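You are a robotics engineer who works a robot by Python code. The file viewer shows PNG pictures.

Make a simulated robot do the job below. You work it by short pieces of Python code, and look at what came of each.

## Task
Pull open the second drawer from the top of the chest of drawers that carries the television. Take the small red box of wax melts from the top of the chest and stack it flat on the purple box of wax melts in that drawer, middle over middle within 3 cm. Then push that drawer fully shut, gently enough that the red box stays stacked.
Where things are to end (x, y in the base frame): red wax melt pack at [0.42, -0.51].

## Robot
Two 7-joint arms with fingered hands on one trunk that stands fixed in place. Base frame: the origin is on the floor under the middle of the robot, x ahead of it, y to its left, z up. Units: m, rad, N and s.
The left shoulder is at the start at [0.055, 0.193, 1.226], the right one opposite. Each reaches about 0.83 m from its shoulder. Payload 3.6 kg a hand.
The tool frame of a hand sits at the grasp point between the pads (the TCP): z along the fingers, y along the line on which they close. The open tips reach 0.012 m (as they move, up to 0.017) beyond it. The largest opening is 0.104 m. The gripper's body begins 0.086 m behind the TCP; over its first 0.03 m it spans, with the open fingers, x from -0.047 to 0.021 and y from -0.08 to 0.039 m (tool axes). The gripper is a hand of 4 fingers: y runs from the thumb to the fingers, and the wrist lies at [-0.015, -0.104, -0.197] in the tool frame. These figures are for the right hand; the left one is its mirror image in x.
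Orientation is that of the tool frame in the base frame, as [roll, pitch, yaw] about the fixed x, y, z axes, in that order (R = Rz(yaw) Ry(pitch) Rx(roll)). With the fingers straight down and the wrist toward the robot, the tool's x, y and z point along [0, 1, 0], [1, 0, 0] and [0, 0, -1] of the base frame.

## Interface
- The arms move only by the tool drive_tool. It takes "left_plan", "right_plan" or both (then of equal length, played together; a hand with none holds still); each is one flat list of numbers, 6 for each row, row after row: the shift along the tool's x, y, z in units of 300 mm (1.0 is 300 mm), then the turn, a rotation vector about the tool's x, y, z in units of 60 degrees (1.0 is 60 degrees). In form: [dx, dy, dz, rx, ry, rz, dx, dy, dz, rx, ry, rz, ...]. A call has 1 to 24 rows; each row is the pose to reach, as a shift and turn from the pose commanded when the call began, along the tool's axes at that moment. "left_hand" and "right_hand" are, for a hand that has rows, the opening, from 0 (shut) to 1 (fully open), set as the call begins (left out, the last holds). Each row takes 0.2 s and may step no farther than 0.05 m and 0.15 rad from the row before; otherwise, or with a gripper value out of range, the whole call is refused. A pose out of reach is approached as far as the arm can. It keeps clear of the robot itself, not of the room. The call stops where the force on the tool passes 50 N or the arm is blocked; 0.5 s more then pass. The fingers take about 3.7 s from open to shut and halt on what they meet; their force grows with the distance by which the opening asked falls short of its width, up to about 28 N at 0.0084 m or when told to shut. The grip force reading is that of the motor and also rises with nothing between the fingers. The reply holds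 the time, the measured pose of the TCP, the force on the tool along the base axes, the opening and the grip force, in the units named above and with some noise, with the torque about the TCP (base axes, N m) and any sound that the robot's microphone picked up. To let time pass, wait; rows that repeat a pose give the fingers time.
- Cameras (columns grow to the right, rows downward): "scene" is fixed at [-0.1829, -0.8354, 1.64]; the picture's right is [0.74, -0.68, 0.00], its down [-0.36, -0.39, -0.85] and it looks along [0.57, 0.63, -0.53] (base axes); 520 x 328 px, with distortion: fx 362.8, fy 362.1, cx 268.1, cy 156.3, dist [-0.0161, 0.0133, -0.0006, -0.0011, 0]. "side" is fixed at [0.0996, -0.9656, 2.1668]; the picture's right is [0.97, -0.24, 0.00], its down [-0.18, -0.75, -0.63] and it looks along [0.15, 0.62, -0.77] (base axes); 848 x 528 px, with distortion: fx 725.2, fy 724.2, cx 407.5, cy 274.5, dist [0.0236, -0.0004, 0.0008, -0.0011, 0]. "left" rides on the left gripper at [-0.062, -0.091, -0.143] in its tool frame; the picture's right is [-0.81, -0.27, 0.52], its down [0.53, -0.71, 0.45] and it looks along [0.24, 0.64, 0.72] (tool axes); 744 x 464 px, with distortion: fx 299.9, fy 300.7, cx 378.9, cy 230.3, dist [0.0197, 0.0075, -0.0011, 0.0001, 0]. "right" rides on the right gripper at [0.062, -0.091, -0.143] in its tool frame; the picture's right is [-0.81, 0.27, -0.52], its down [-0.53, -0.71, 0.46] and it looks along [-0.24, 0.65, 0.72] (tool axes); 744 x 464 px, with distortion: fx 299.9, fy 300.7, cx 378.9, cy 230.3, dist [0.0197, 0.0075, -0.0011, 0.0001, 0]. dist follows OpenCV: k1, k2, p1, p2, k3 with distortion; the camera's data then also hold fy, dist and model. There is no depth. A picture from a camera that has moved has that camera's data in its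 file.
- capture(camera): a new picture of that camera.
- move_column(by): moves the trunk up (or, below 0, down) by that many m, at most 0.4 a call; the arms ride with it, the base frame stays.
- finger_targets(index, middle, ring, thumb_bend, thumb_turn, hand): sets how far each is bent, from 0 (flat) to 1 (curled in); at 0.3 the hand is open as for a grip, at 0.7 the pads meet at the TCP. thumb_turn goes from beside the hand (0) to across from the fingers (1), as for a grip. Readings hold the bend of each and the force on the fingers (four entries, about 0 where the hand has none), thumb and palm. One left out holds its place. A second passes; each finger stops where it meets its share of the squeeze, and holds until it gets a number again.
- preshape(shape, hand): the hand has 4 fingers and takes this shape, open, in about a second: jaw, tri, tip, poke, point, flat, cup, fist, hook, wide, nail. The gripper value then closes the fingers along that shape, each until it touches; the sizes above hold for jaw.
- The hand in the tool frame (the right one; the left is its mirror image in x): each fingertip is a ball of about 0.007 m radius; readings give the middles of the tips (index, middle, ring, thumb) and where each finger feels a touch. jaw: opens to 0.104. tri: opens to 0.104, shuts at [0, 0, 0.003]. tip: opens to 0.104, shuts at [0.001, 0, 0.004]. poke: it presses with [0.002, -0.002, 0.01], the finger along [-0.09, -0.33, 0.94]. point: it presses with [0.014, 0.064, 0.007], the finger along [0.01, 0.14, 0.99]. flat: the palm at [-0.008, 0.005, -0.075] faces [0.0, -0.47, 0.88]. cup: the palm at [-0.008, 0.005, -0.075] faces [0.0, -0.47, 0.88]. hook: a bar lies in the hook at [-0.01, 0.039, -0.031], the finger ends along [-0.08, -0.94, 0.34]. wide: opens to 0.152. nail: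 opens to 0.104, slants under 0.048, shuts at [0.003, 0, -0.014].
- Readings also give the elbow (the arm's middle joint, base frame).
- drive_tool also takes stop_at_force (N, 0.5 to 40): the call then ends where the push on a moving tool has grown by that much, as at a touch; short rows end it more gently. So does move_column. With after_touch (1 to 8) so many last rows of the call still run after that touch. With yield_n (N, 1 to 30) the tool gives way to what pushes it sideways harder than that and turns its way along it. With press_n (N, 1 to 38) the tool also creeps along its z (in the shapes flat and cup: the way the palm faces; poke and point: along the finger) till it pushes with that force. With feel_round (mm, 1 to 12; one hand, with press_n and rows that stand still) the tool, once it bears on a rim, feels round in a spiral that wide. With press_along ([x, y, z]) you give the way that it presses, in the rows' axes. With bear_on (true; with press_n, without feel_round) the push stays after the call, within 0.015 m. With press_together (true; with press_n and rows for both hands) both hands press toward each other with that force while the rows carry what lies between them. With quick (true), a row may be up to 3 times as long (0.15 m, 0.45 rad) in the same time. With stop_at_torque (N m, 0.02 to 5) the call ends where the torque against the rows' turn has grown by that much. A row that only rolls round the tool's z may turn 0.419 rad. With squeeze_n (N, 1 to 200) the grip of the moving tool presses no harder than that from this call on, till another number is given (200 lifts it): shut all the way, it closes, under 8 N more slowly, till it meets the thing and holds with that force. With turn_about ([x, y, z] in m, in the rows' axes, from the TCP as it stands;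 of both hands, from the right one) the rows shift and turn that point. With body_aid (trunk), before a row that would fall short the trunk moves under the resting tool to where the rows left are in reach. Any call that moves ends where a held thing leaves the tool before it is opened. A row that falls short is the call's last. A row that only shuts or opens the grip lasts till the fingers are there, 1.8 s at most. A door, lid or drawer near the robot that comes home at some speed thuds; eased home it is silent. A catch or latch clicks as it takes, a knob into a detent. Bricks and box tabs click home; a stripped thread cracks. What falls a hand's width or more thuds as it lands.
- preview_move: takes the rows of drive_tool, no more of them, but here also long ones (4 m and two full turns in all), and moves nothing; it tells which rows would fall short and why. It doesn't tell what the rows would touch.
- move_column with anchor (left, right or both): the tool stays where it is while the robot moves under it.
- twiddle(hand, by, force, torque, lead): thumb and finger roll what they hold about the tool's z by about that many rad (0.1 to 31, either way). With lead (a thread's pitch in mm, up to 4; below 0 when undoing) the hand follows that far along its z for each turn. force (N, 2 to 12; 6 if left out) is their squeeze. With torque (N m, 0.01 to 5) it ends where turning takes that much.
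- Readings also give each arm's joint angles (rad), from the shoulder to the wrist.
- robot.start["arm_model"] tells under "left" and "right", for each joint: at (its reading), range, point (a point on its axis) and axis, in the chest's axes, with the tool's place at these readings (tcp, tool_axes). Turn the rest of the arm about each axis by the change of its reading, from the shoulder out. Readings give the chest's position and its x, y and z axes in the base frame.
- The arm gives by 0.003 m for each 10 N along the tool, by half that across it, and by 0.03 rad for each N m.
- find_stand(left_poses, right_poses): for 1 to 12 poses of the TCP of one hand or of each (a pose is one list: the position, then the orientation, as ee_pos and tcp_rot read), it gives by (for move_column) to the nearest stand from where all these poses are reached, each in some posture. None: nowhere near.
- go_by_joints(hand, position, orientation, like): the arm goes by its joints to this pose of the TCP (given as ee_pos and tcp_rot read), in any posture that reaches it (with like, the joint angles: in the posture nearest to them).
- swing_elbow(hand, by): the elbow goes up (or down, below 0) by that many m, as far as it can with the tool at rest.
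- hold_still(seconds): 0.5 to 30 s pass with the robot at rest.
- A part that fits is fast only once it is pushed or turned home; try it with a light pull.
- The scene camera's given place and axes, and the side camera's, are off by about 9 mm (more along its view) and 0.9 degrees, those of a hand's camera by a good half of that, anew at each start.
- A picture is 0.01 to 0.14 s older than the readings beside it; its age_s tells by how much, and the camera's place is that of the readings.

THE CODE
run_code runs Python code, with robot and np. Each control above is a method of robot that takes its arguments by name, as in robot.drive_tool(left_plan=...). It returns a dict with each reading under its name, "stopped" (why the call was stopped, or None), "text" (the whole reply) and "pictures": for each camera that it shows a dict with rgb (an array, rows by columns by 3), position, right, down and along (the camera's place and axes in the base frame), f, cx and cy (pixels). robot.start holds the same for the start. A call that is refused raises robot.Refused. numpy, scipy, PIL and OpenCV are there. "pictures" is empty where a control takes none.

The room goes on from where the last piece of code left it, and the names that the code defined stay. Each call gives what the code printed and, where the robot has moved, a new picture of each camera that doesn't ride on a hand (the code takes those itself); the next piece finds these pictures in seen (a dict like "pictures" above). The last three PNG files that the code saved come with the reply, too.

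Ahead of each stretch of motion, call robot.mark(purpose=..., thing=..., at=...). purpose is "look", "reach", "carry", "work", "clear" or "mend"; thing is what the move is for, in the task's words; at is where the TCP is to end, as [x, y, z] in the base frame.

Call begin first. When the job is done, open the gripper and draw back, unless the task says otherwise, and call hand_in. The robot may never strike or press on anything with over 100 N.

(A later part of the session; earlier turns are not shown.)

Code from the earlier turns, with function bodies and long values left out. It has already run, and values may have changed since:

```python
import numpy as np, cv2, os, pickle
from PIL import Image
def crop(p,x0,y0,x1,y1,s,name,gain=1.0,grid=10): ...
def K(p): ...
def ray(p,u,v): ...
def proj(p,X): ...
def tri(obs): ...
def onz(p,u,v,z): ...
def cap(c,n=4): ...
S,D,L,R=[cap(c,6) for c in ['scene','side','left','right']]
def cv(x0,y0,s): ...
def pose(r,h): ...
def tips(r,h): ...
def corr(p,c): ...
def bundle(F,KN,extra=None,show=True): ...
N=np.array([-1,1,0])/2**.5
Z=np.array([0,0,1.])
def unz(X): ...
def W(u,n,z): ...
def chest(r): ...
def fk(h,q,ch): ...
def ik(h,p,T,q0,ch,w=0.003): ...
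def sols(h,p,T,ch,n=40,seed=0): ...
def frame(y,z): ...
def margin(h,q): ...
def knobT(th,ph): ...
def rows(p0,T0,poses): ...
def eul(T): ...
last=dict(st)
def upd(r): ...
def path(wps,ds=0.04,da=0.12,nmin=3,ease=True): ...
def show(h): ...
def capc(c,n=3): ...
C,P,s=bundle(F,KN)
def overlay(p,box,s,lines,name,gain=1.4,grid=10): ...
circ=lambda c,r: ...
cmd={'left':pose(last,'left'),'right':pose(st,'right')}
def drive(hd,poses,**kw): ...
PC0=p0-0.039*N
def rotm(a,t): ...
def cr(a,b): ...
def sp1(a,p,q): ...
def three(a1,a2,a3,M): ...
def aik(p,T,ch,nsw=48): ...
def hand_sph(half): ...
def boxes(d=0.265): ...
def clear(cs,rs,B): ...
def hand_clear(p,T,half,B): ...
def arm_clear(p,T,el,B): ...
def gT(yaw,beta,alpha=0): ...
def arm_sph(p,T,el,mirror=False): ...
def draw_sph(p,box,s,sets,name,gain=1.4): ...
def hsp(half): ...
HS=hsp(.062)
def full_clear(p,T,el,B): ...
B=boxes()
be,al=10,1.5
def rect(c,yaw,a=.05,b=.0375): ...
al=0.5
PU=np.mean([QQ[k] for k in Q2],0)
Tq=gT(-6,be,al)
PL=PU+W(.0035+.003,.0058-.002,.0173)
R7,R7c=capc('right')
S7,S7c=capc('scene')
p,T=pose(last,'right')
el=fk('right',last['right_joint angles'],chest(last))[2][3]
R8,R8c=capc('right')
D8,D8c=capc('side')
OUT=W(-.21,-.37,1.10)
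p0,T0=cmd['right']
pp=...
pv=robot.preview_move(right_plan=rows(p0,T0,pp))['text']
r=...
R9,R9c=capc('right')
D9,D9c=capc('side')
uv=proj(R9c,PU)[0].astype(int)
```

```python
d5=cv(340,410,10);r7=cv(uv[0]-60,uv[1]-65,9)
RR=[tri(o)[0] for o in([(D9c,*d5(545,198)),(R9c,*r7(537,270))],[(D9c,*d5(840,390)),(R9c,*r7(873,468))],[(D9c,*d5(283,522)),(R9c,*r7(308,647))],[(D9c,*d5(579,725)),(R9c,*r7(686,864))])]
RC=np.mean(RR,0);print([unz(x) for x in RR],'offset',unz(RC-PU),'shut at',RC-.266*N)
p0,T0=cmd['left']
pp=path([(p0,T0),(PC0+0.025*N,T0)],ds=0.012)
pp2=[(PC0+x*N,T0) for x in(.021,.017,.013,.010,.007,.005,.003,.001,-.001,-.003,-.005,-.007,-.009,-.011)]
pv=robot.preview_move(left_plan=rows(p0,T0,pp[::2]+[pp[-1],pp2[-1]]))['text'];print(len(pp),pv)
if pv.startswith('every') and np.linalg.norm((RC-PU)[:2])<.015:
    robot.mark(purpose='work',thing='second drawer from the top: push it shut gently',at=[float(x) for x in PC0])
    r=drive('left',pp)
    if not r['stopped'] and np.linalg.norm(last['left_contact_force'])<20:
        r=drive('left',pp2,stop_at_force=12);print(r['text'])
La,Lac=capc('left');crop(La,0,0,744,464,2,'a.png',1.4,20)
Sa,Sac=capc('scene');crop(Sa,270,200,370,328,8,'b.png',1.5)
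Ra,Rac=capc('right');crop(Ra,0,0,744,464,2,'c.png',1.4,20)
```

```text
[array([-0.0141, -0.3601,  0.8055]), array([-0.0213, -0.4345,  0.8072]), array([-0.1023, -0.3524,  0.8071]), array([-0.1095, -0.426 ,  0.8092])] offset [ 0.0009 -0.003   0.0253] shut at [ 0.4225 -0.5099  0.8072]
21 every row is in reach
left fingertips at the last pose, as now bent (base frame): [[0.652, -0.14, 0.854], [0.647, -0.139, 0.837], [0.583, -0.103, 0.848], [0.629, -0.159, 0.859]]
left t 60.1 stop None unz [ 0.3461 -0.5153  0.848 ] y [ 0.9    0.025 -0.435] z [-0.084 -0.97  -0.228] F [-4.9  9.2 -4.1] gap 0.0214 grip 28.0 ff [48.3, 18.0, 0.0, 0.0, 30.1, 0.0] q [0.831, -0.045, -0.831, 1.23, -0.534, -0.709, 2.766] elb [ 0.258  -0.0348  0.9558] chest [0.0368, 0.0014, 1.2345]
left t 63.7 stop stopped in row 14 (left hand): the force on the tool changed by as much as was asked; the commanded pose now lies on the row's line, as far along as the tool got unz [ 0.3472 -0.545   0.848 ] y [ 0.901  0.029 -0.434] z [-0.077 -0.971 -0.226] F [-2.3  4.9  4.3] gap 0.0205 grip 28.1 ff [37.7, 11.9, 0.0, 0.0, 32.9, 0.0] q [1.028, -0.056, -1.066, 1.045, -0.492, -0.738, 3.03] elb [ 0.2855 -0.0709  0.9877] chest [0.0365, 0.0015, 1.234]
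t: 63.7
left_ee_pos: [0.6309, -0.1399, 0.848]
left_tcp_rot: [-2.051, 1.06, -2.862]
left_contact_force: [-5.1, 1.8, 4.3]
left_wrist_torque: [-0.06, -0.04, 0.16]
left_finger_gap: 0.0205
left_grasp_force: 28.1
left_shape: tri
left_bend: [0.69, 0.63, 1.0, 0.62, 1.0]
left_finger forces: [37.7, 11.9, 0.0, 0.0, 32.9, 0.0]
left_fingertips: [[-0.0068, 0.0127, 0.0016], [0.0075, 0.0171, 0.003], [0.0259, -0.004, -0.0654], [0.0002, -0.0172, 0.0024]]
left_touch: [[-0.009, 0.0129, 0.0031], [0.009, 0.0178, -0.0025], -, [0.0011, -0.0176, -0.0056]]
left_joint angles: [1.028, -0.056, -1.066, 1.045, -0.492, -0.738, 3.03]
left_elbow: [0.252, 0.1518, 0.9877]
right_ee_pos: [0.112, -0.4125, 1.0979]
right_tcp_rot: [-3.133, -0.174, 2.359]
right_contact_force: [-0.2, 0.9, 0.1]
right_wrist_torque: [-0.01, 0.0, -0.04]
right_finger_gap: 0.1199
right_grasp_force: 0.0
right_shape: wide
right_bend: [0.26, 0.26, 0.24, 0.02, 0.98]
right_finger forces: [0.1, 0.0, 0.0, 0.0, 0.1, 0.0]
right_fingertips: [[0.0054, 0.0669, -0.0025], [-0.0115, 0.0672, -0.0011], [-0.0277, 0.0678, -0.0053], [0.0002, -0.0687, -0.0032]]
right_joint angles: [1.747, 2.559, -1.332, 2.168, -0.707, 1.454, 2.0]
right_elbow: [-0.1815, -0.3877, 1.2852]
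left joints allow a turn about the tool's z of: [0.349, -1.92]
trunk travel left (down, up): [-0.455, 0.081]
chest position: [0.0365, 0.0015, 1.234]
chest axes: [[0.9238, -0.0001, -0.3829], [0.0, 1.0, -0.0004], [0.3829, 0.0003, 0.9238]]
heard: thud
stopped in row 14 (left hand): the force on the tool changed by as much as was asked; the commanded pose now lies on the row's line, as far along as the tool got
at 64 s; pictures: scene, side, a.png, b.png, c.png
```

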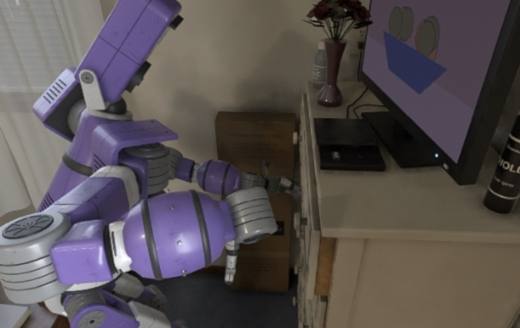

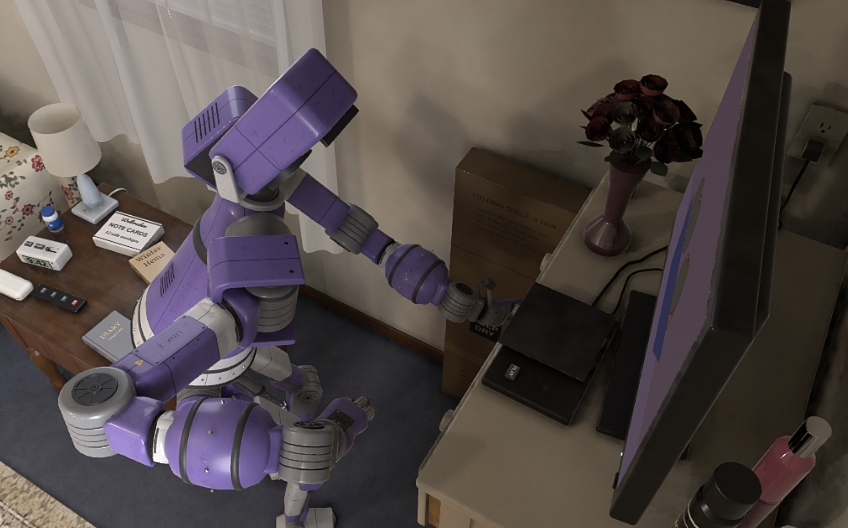

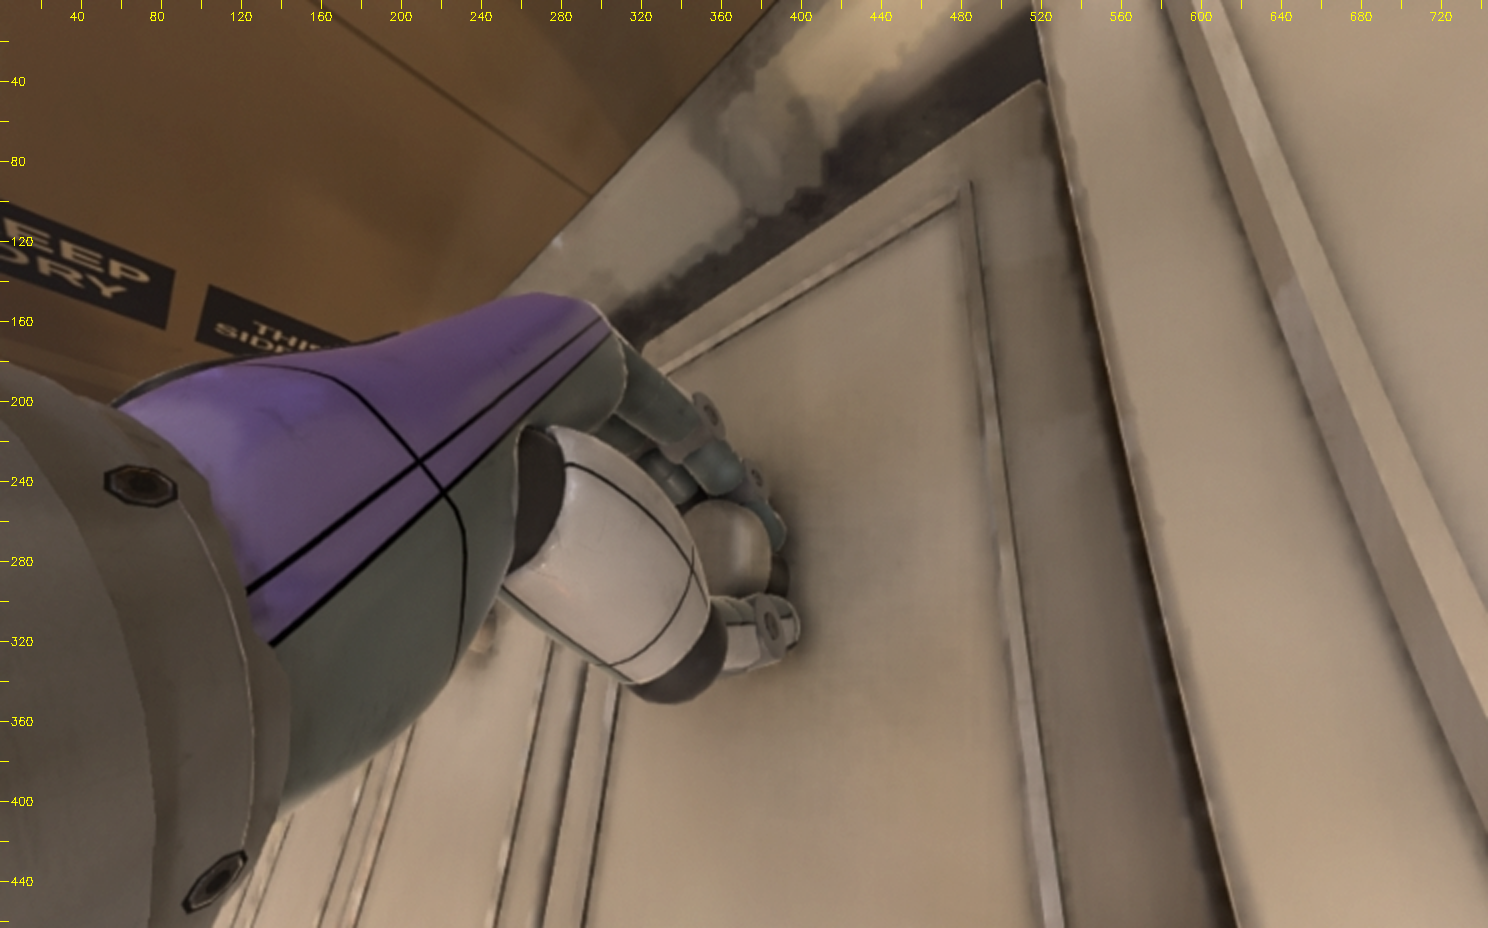

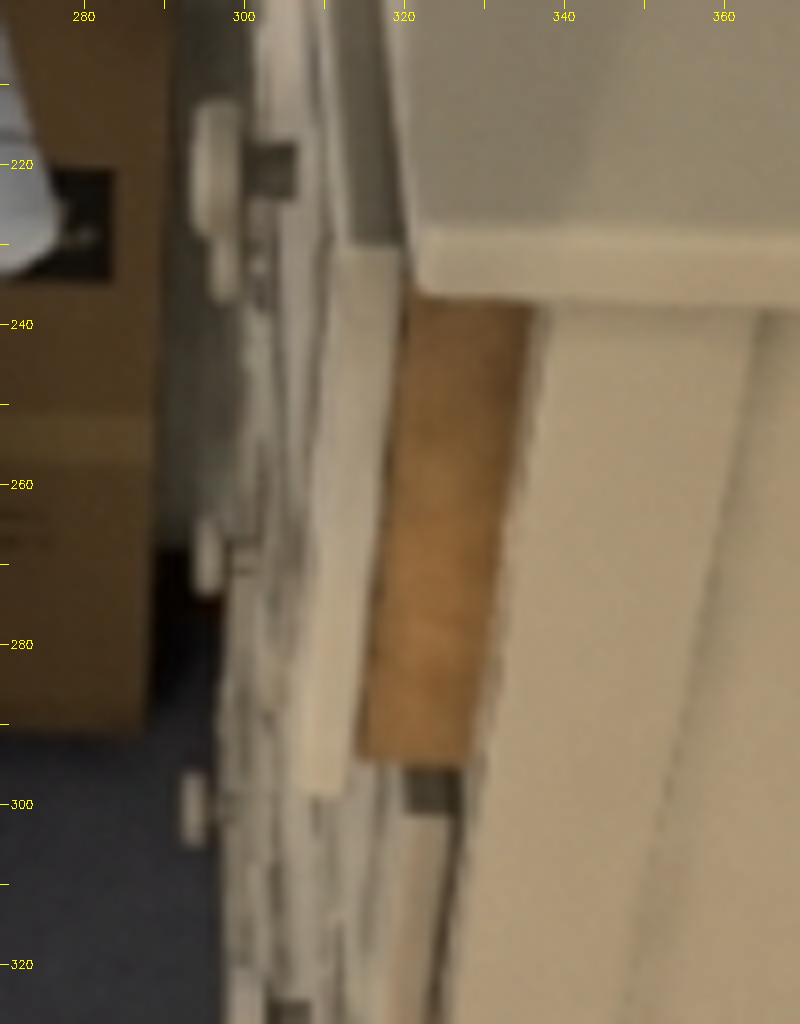

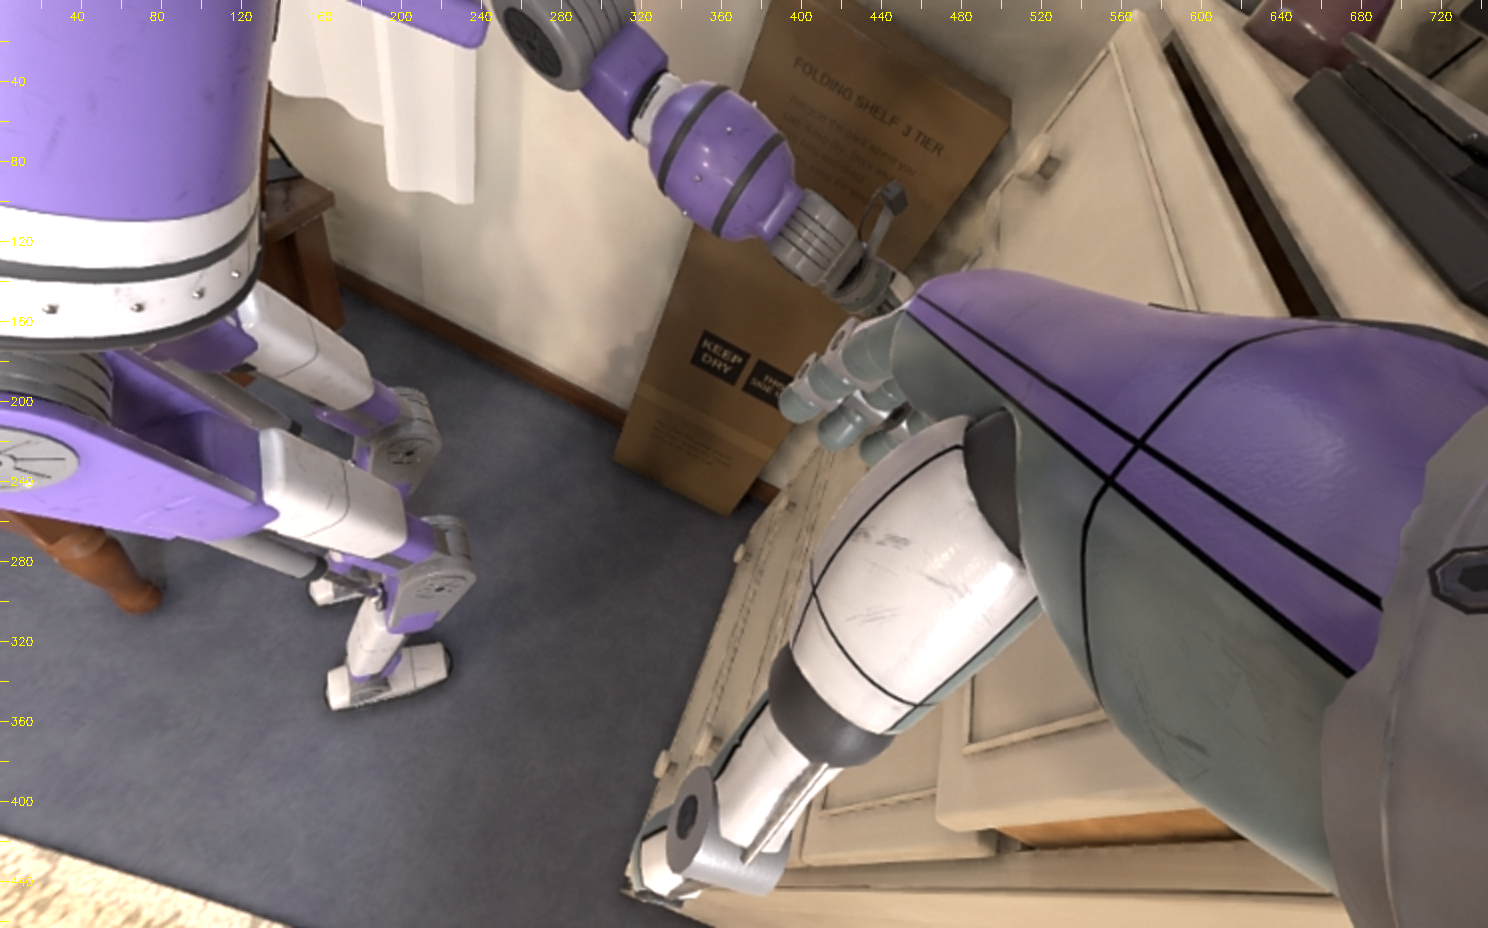

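```python
p0,T0=cmd['left'];END=p0+.16*N+.02*Z
robot.mark(purpose='clear',thing='knob of the second drawer',at=[float(x) for x in END])
r=upd(robot.drive_tool(left_plan=[0.]*6,left_hand=0.58));show('left');print([l for l in r['text'].split('\n') if 'heard' in l])
if last['left_finger_gap']>0.05:
    r=drive('left',path([(p0,T0),(p0+.05*N+.003*Z,T0),(END,T0)],ds=0.03),left_hand=1.0);print([l for l in r['text'].split('\n') if 'heard' in l])
Lb,Lbc=capc('left');overlay(Lbc,(230,230,530,464),5,[(circ(P[k]+d*N,.019),(0,255,0)) for k in('k2L','k3L','k4L') for d in(.005,)],'a.png',1.4)
Sb,Sbc=capc('scene',6);Db,Dbc=capc('side',6)
crop(S,285,170,345,328,6,'t0.png',1.5);crop(Sb,285,170,345,328,6,'t1.png',1.5)
im=np.hstack([np.array(Image.open('t0.png')),np.array(Image.open('t1.png'))]);os.remove('t0.png');os.remove('t1.png');Image.fromarray(im).save('b.png')
df=np.abs(Db['rgb'].astype(float)*D['rgb'][:,520:].mean()/Db['rgb'][:,520:].mean()-D['rgb']);Image.fromarray(np.clip(df*4,0,255).astype(np.uint8)).save('c.png')
```

```text
left t 66.2 stop None unz [ 0.3481 -0.545   0.849 ] y [ 0.901  0.029 -0.433] z [-0.077 -0.972 -0.223] F [ 0.8  4.5 -0.1] gap 0.0618 grip 0.1 ff [1.0, 0.0, 0.0, 0.0, 3.0, 0.0] q [1.019, -0.054, -1.058, 1.054, -0.503, -0.735, 3.028] elb [ 0.2831 -0.0689  0.9835] chest [0.0364, -0.0003, 1.2337]
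[]
left t 68.0 stop None unz [ 0.3485 -0.3867  0.868 ] y [ 0.901  0.024 -0.433] z [-0.085 -0.969 -0.231] F [-0.7 -0.1  0. ] gap 0.1037 grip 0.0 ff [0.0, 0.0, 0.0, 0.0, 0.0, 0.0] q [0.545, 0.267, -0.78, 1.82, -0.431, -0.852, 2.628] elb [0.2637 0.0931 0.9288] chest [0.0365, -0.0008, 1.234]
[]
at 68 s; pictures: scene, side, a.png, b.png, c.png
```

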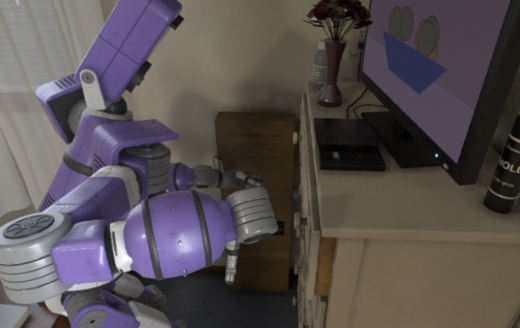

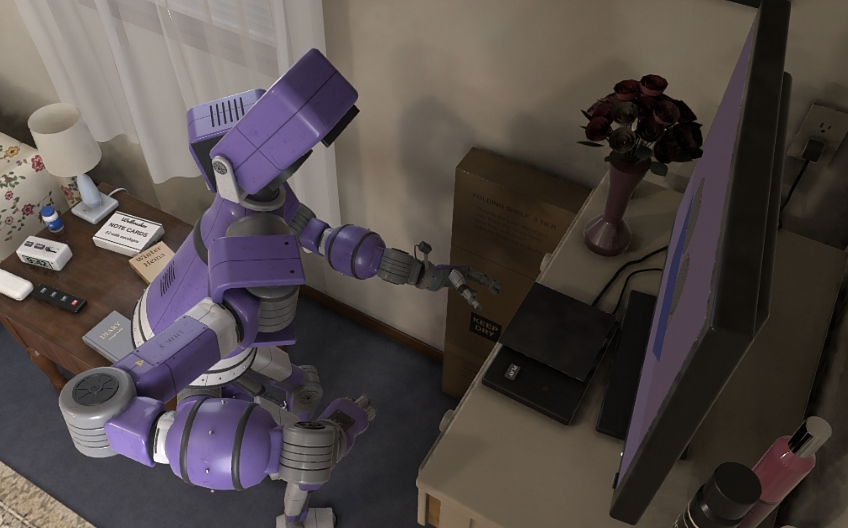

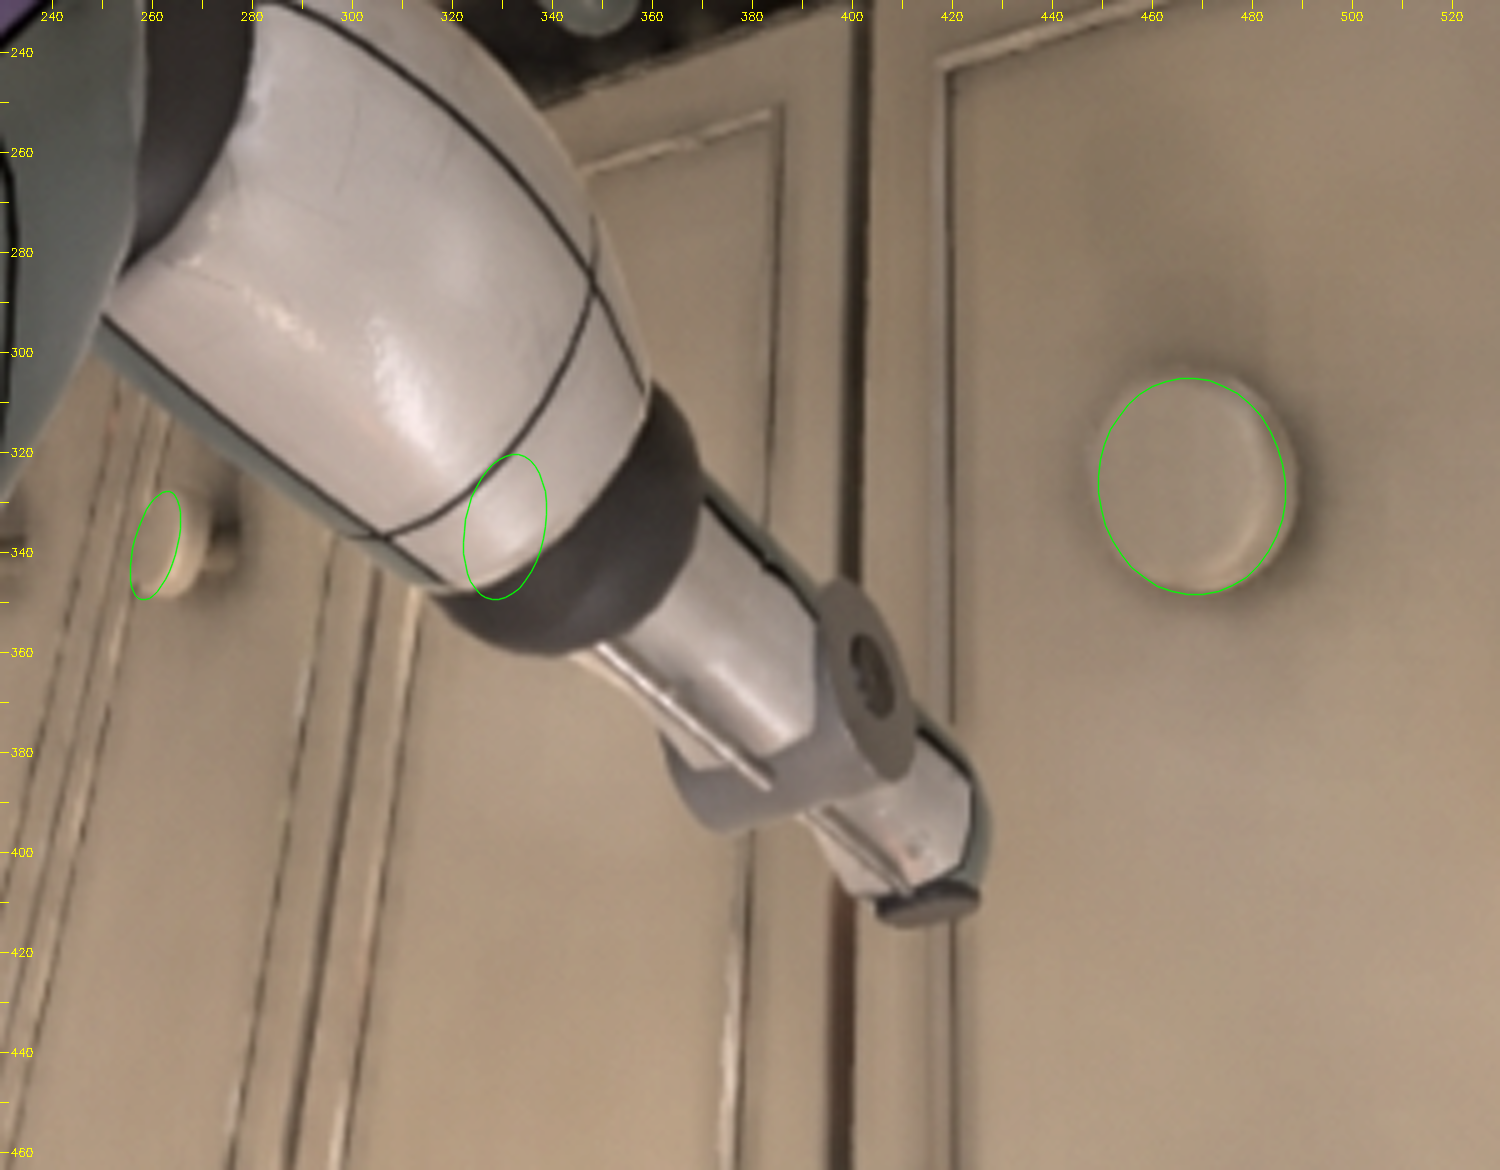

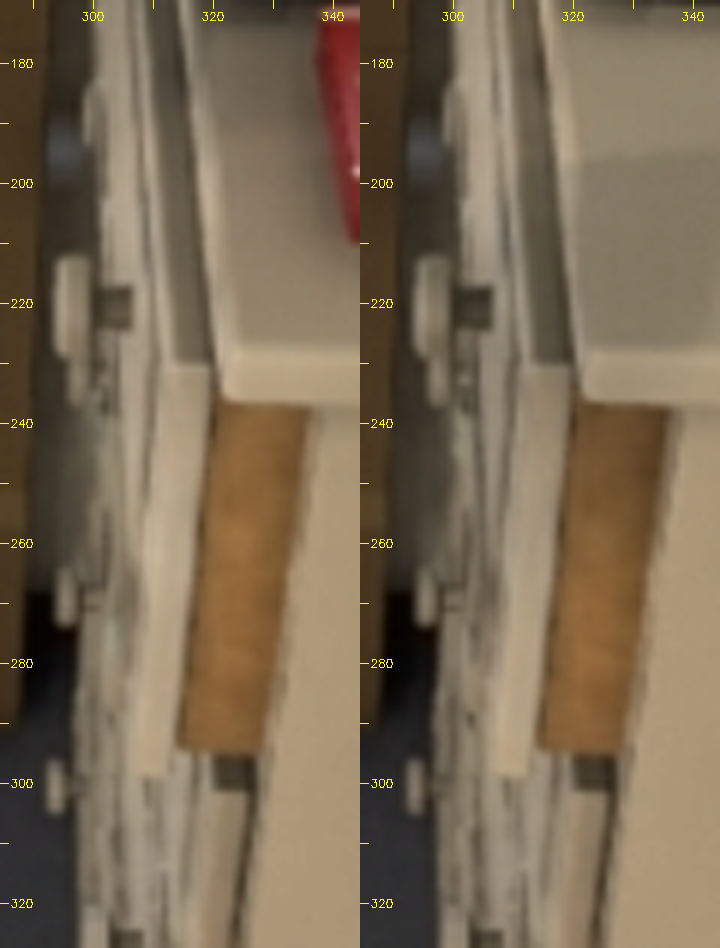

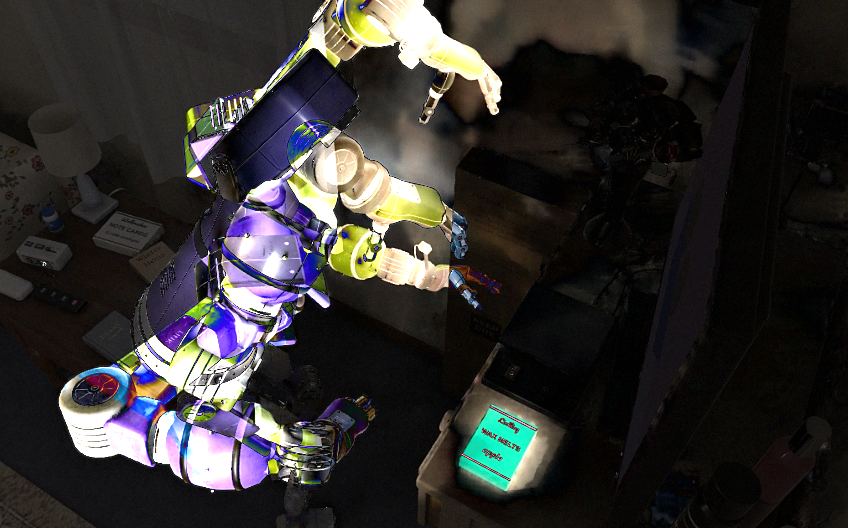

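Request:
hand_in()

```text
Handed in.
```

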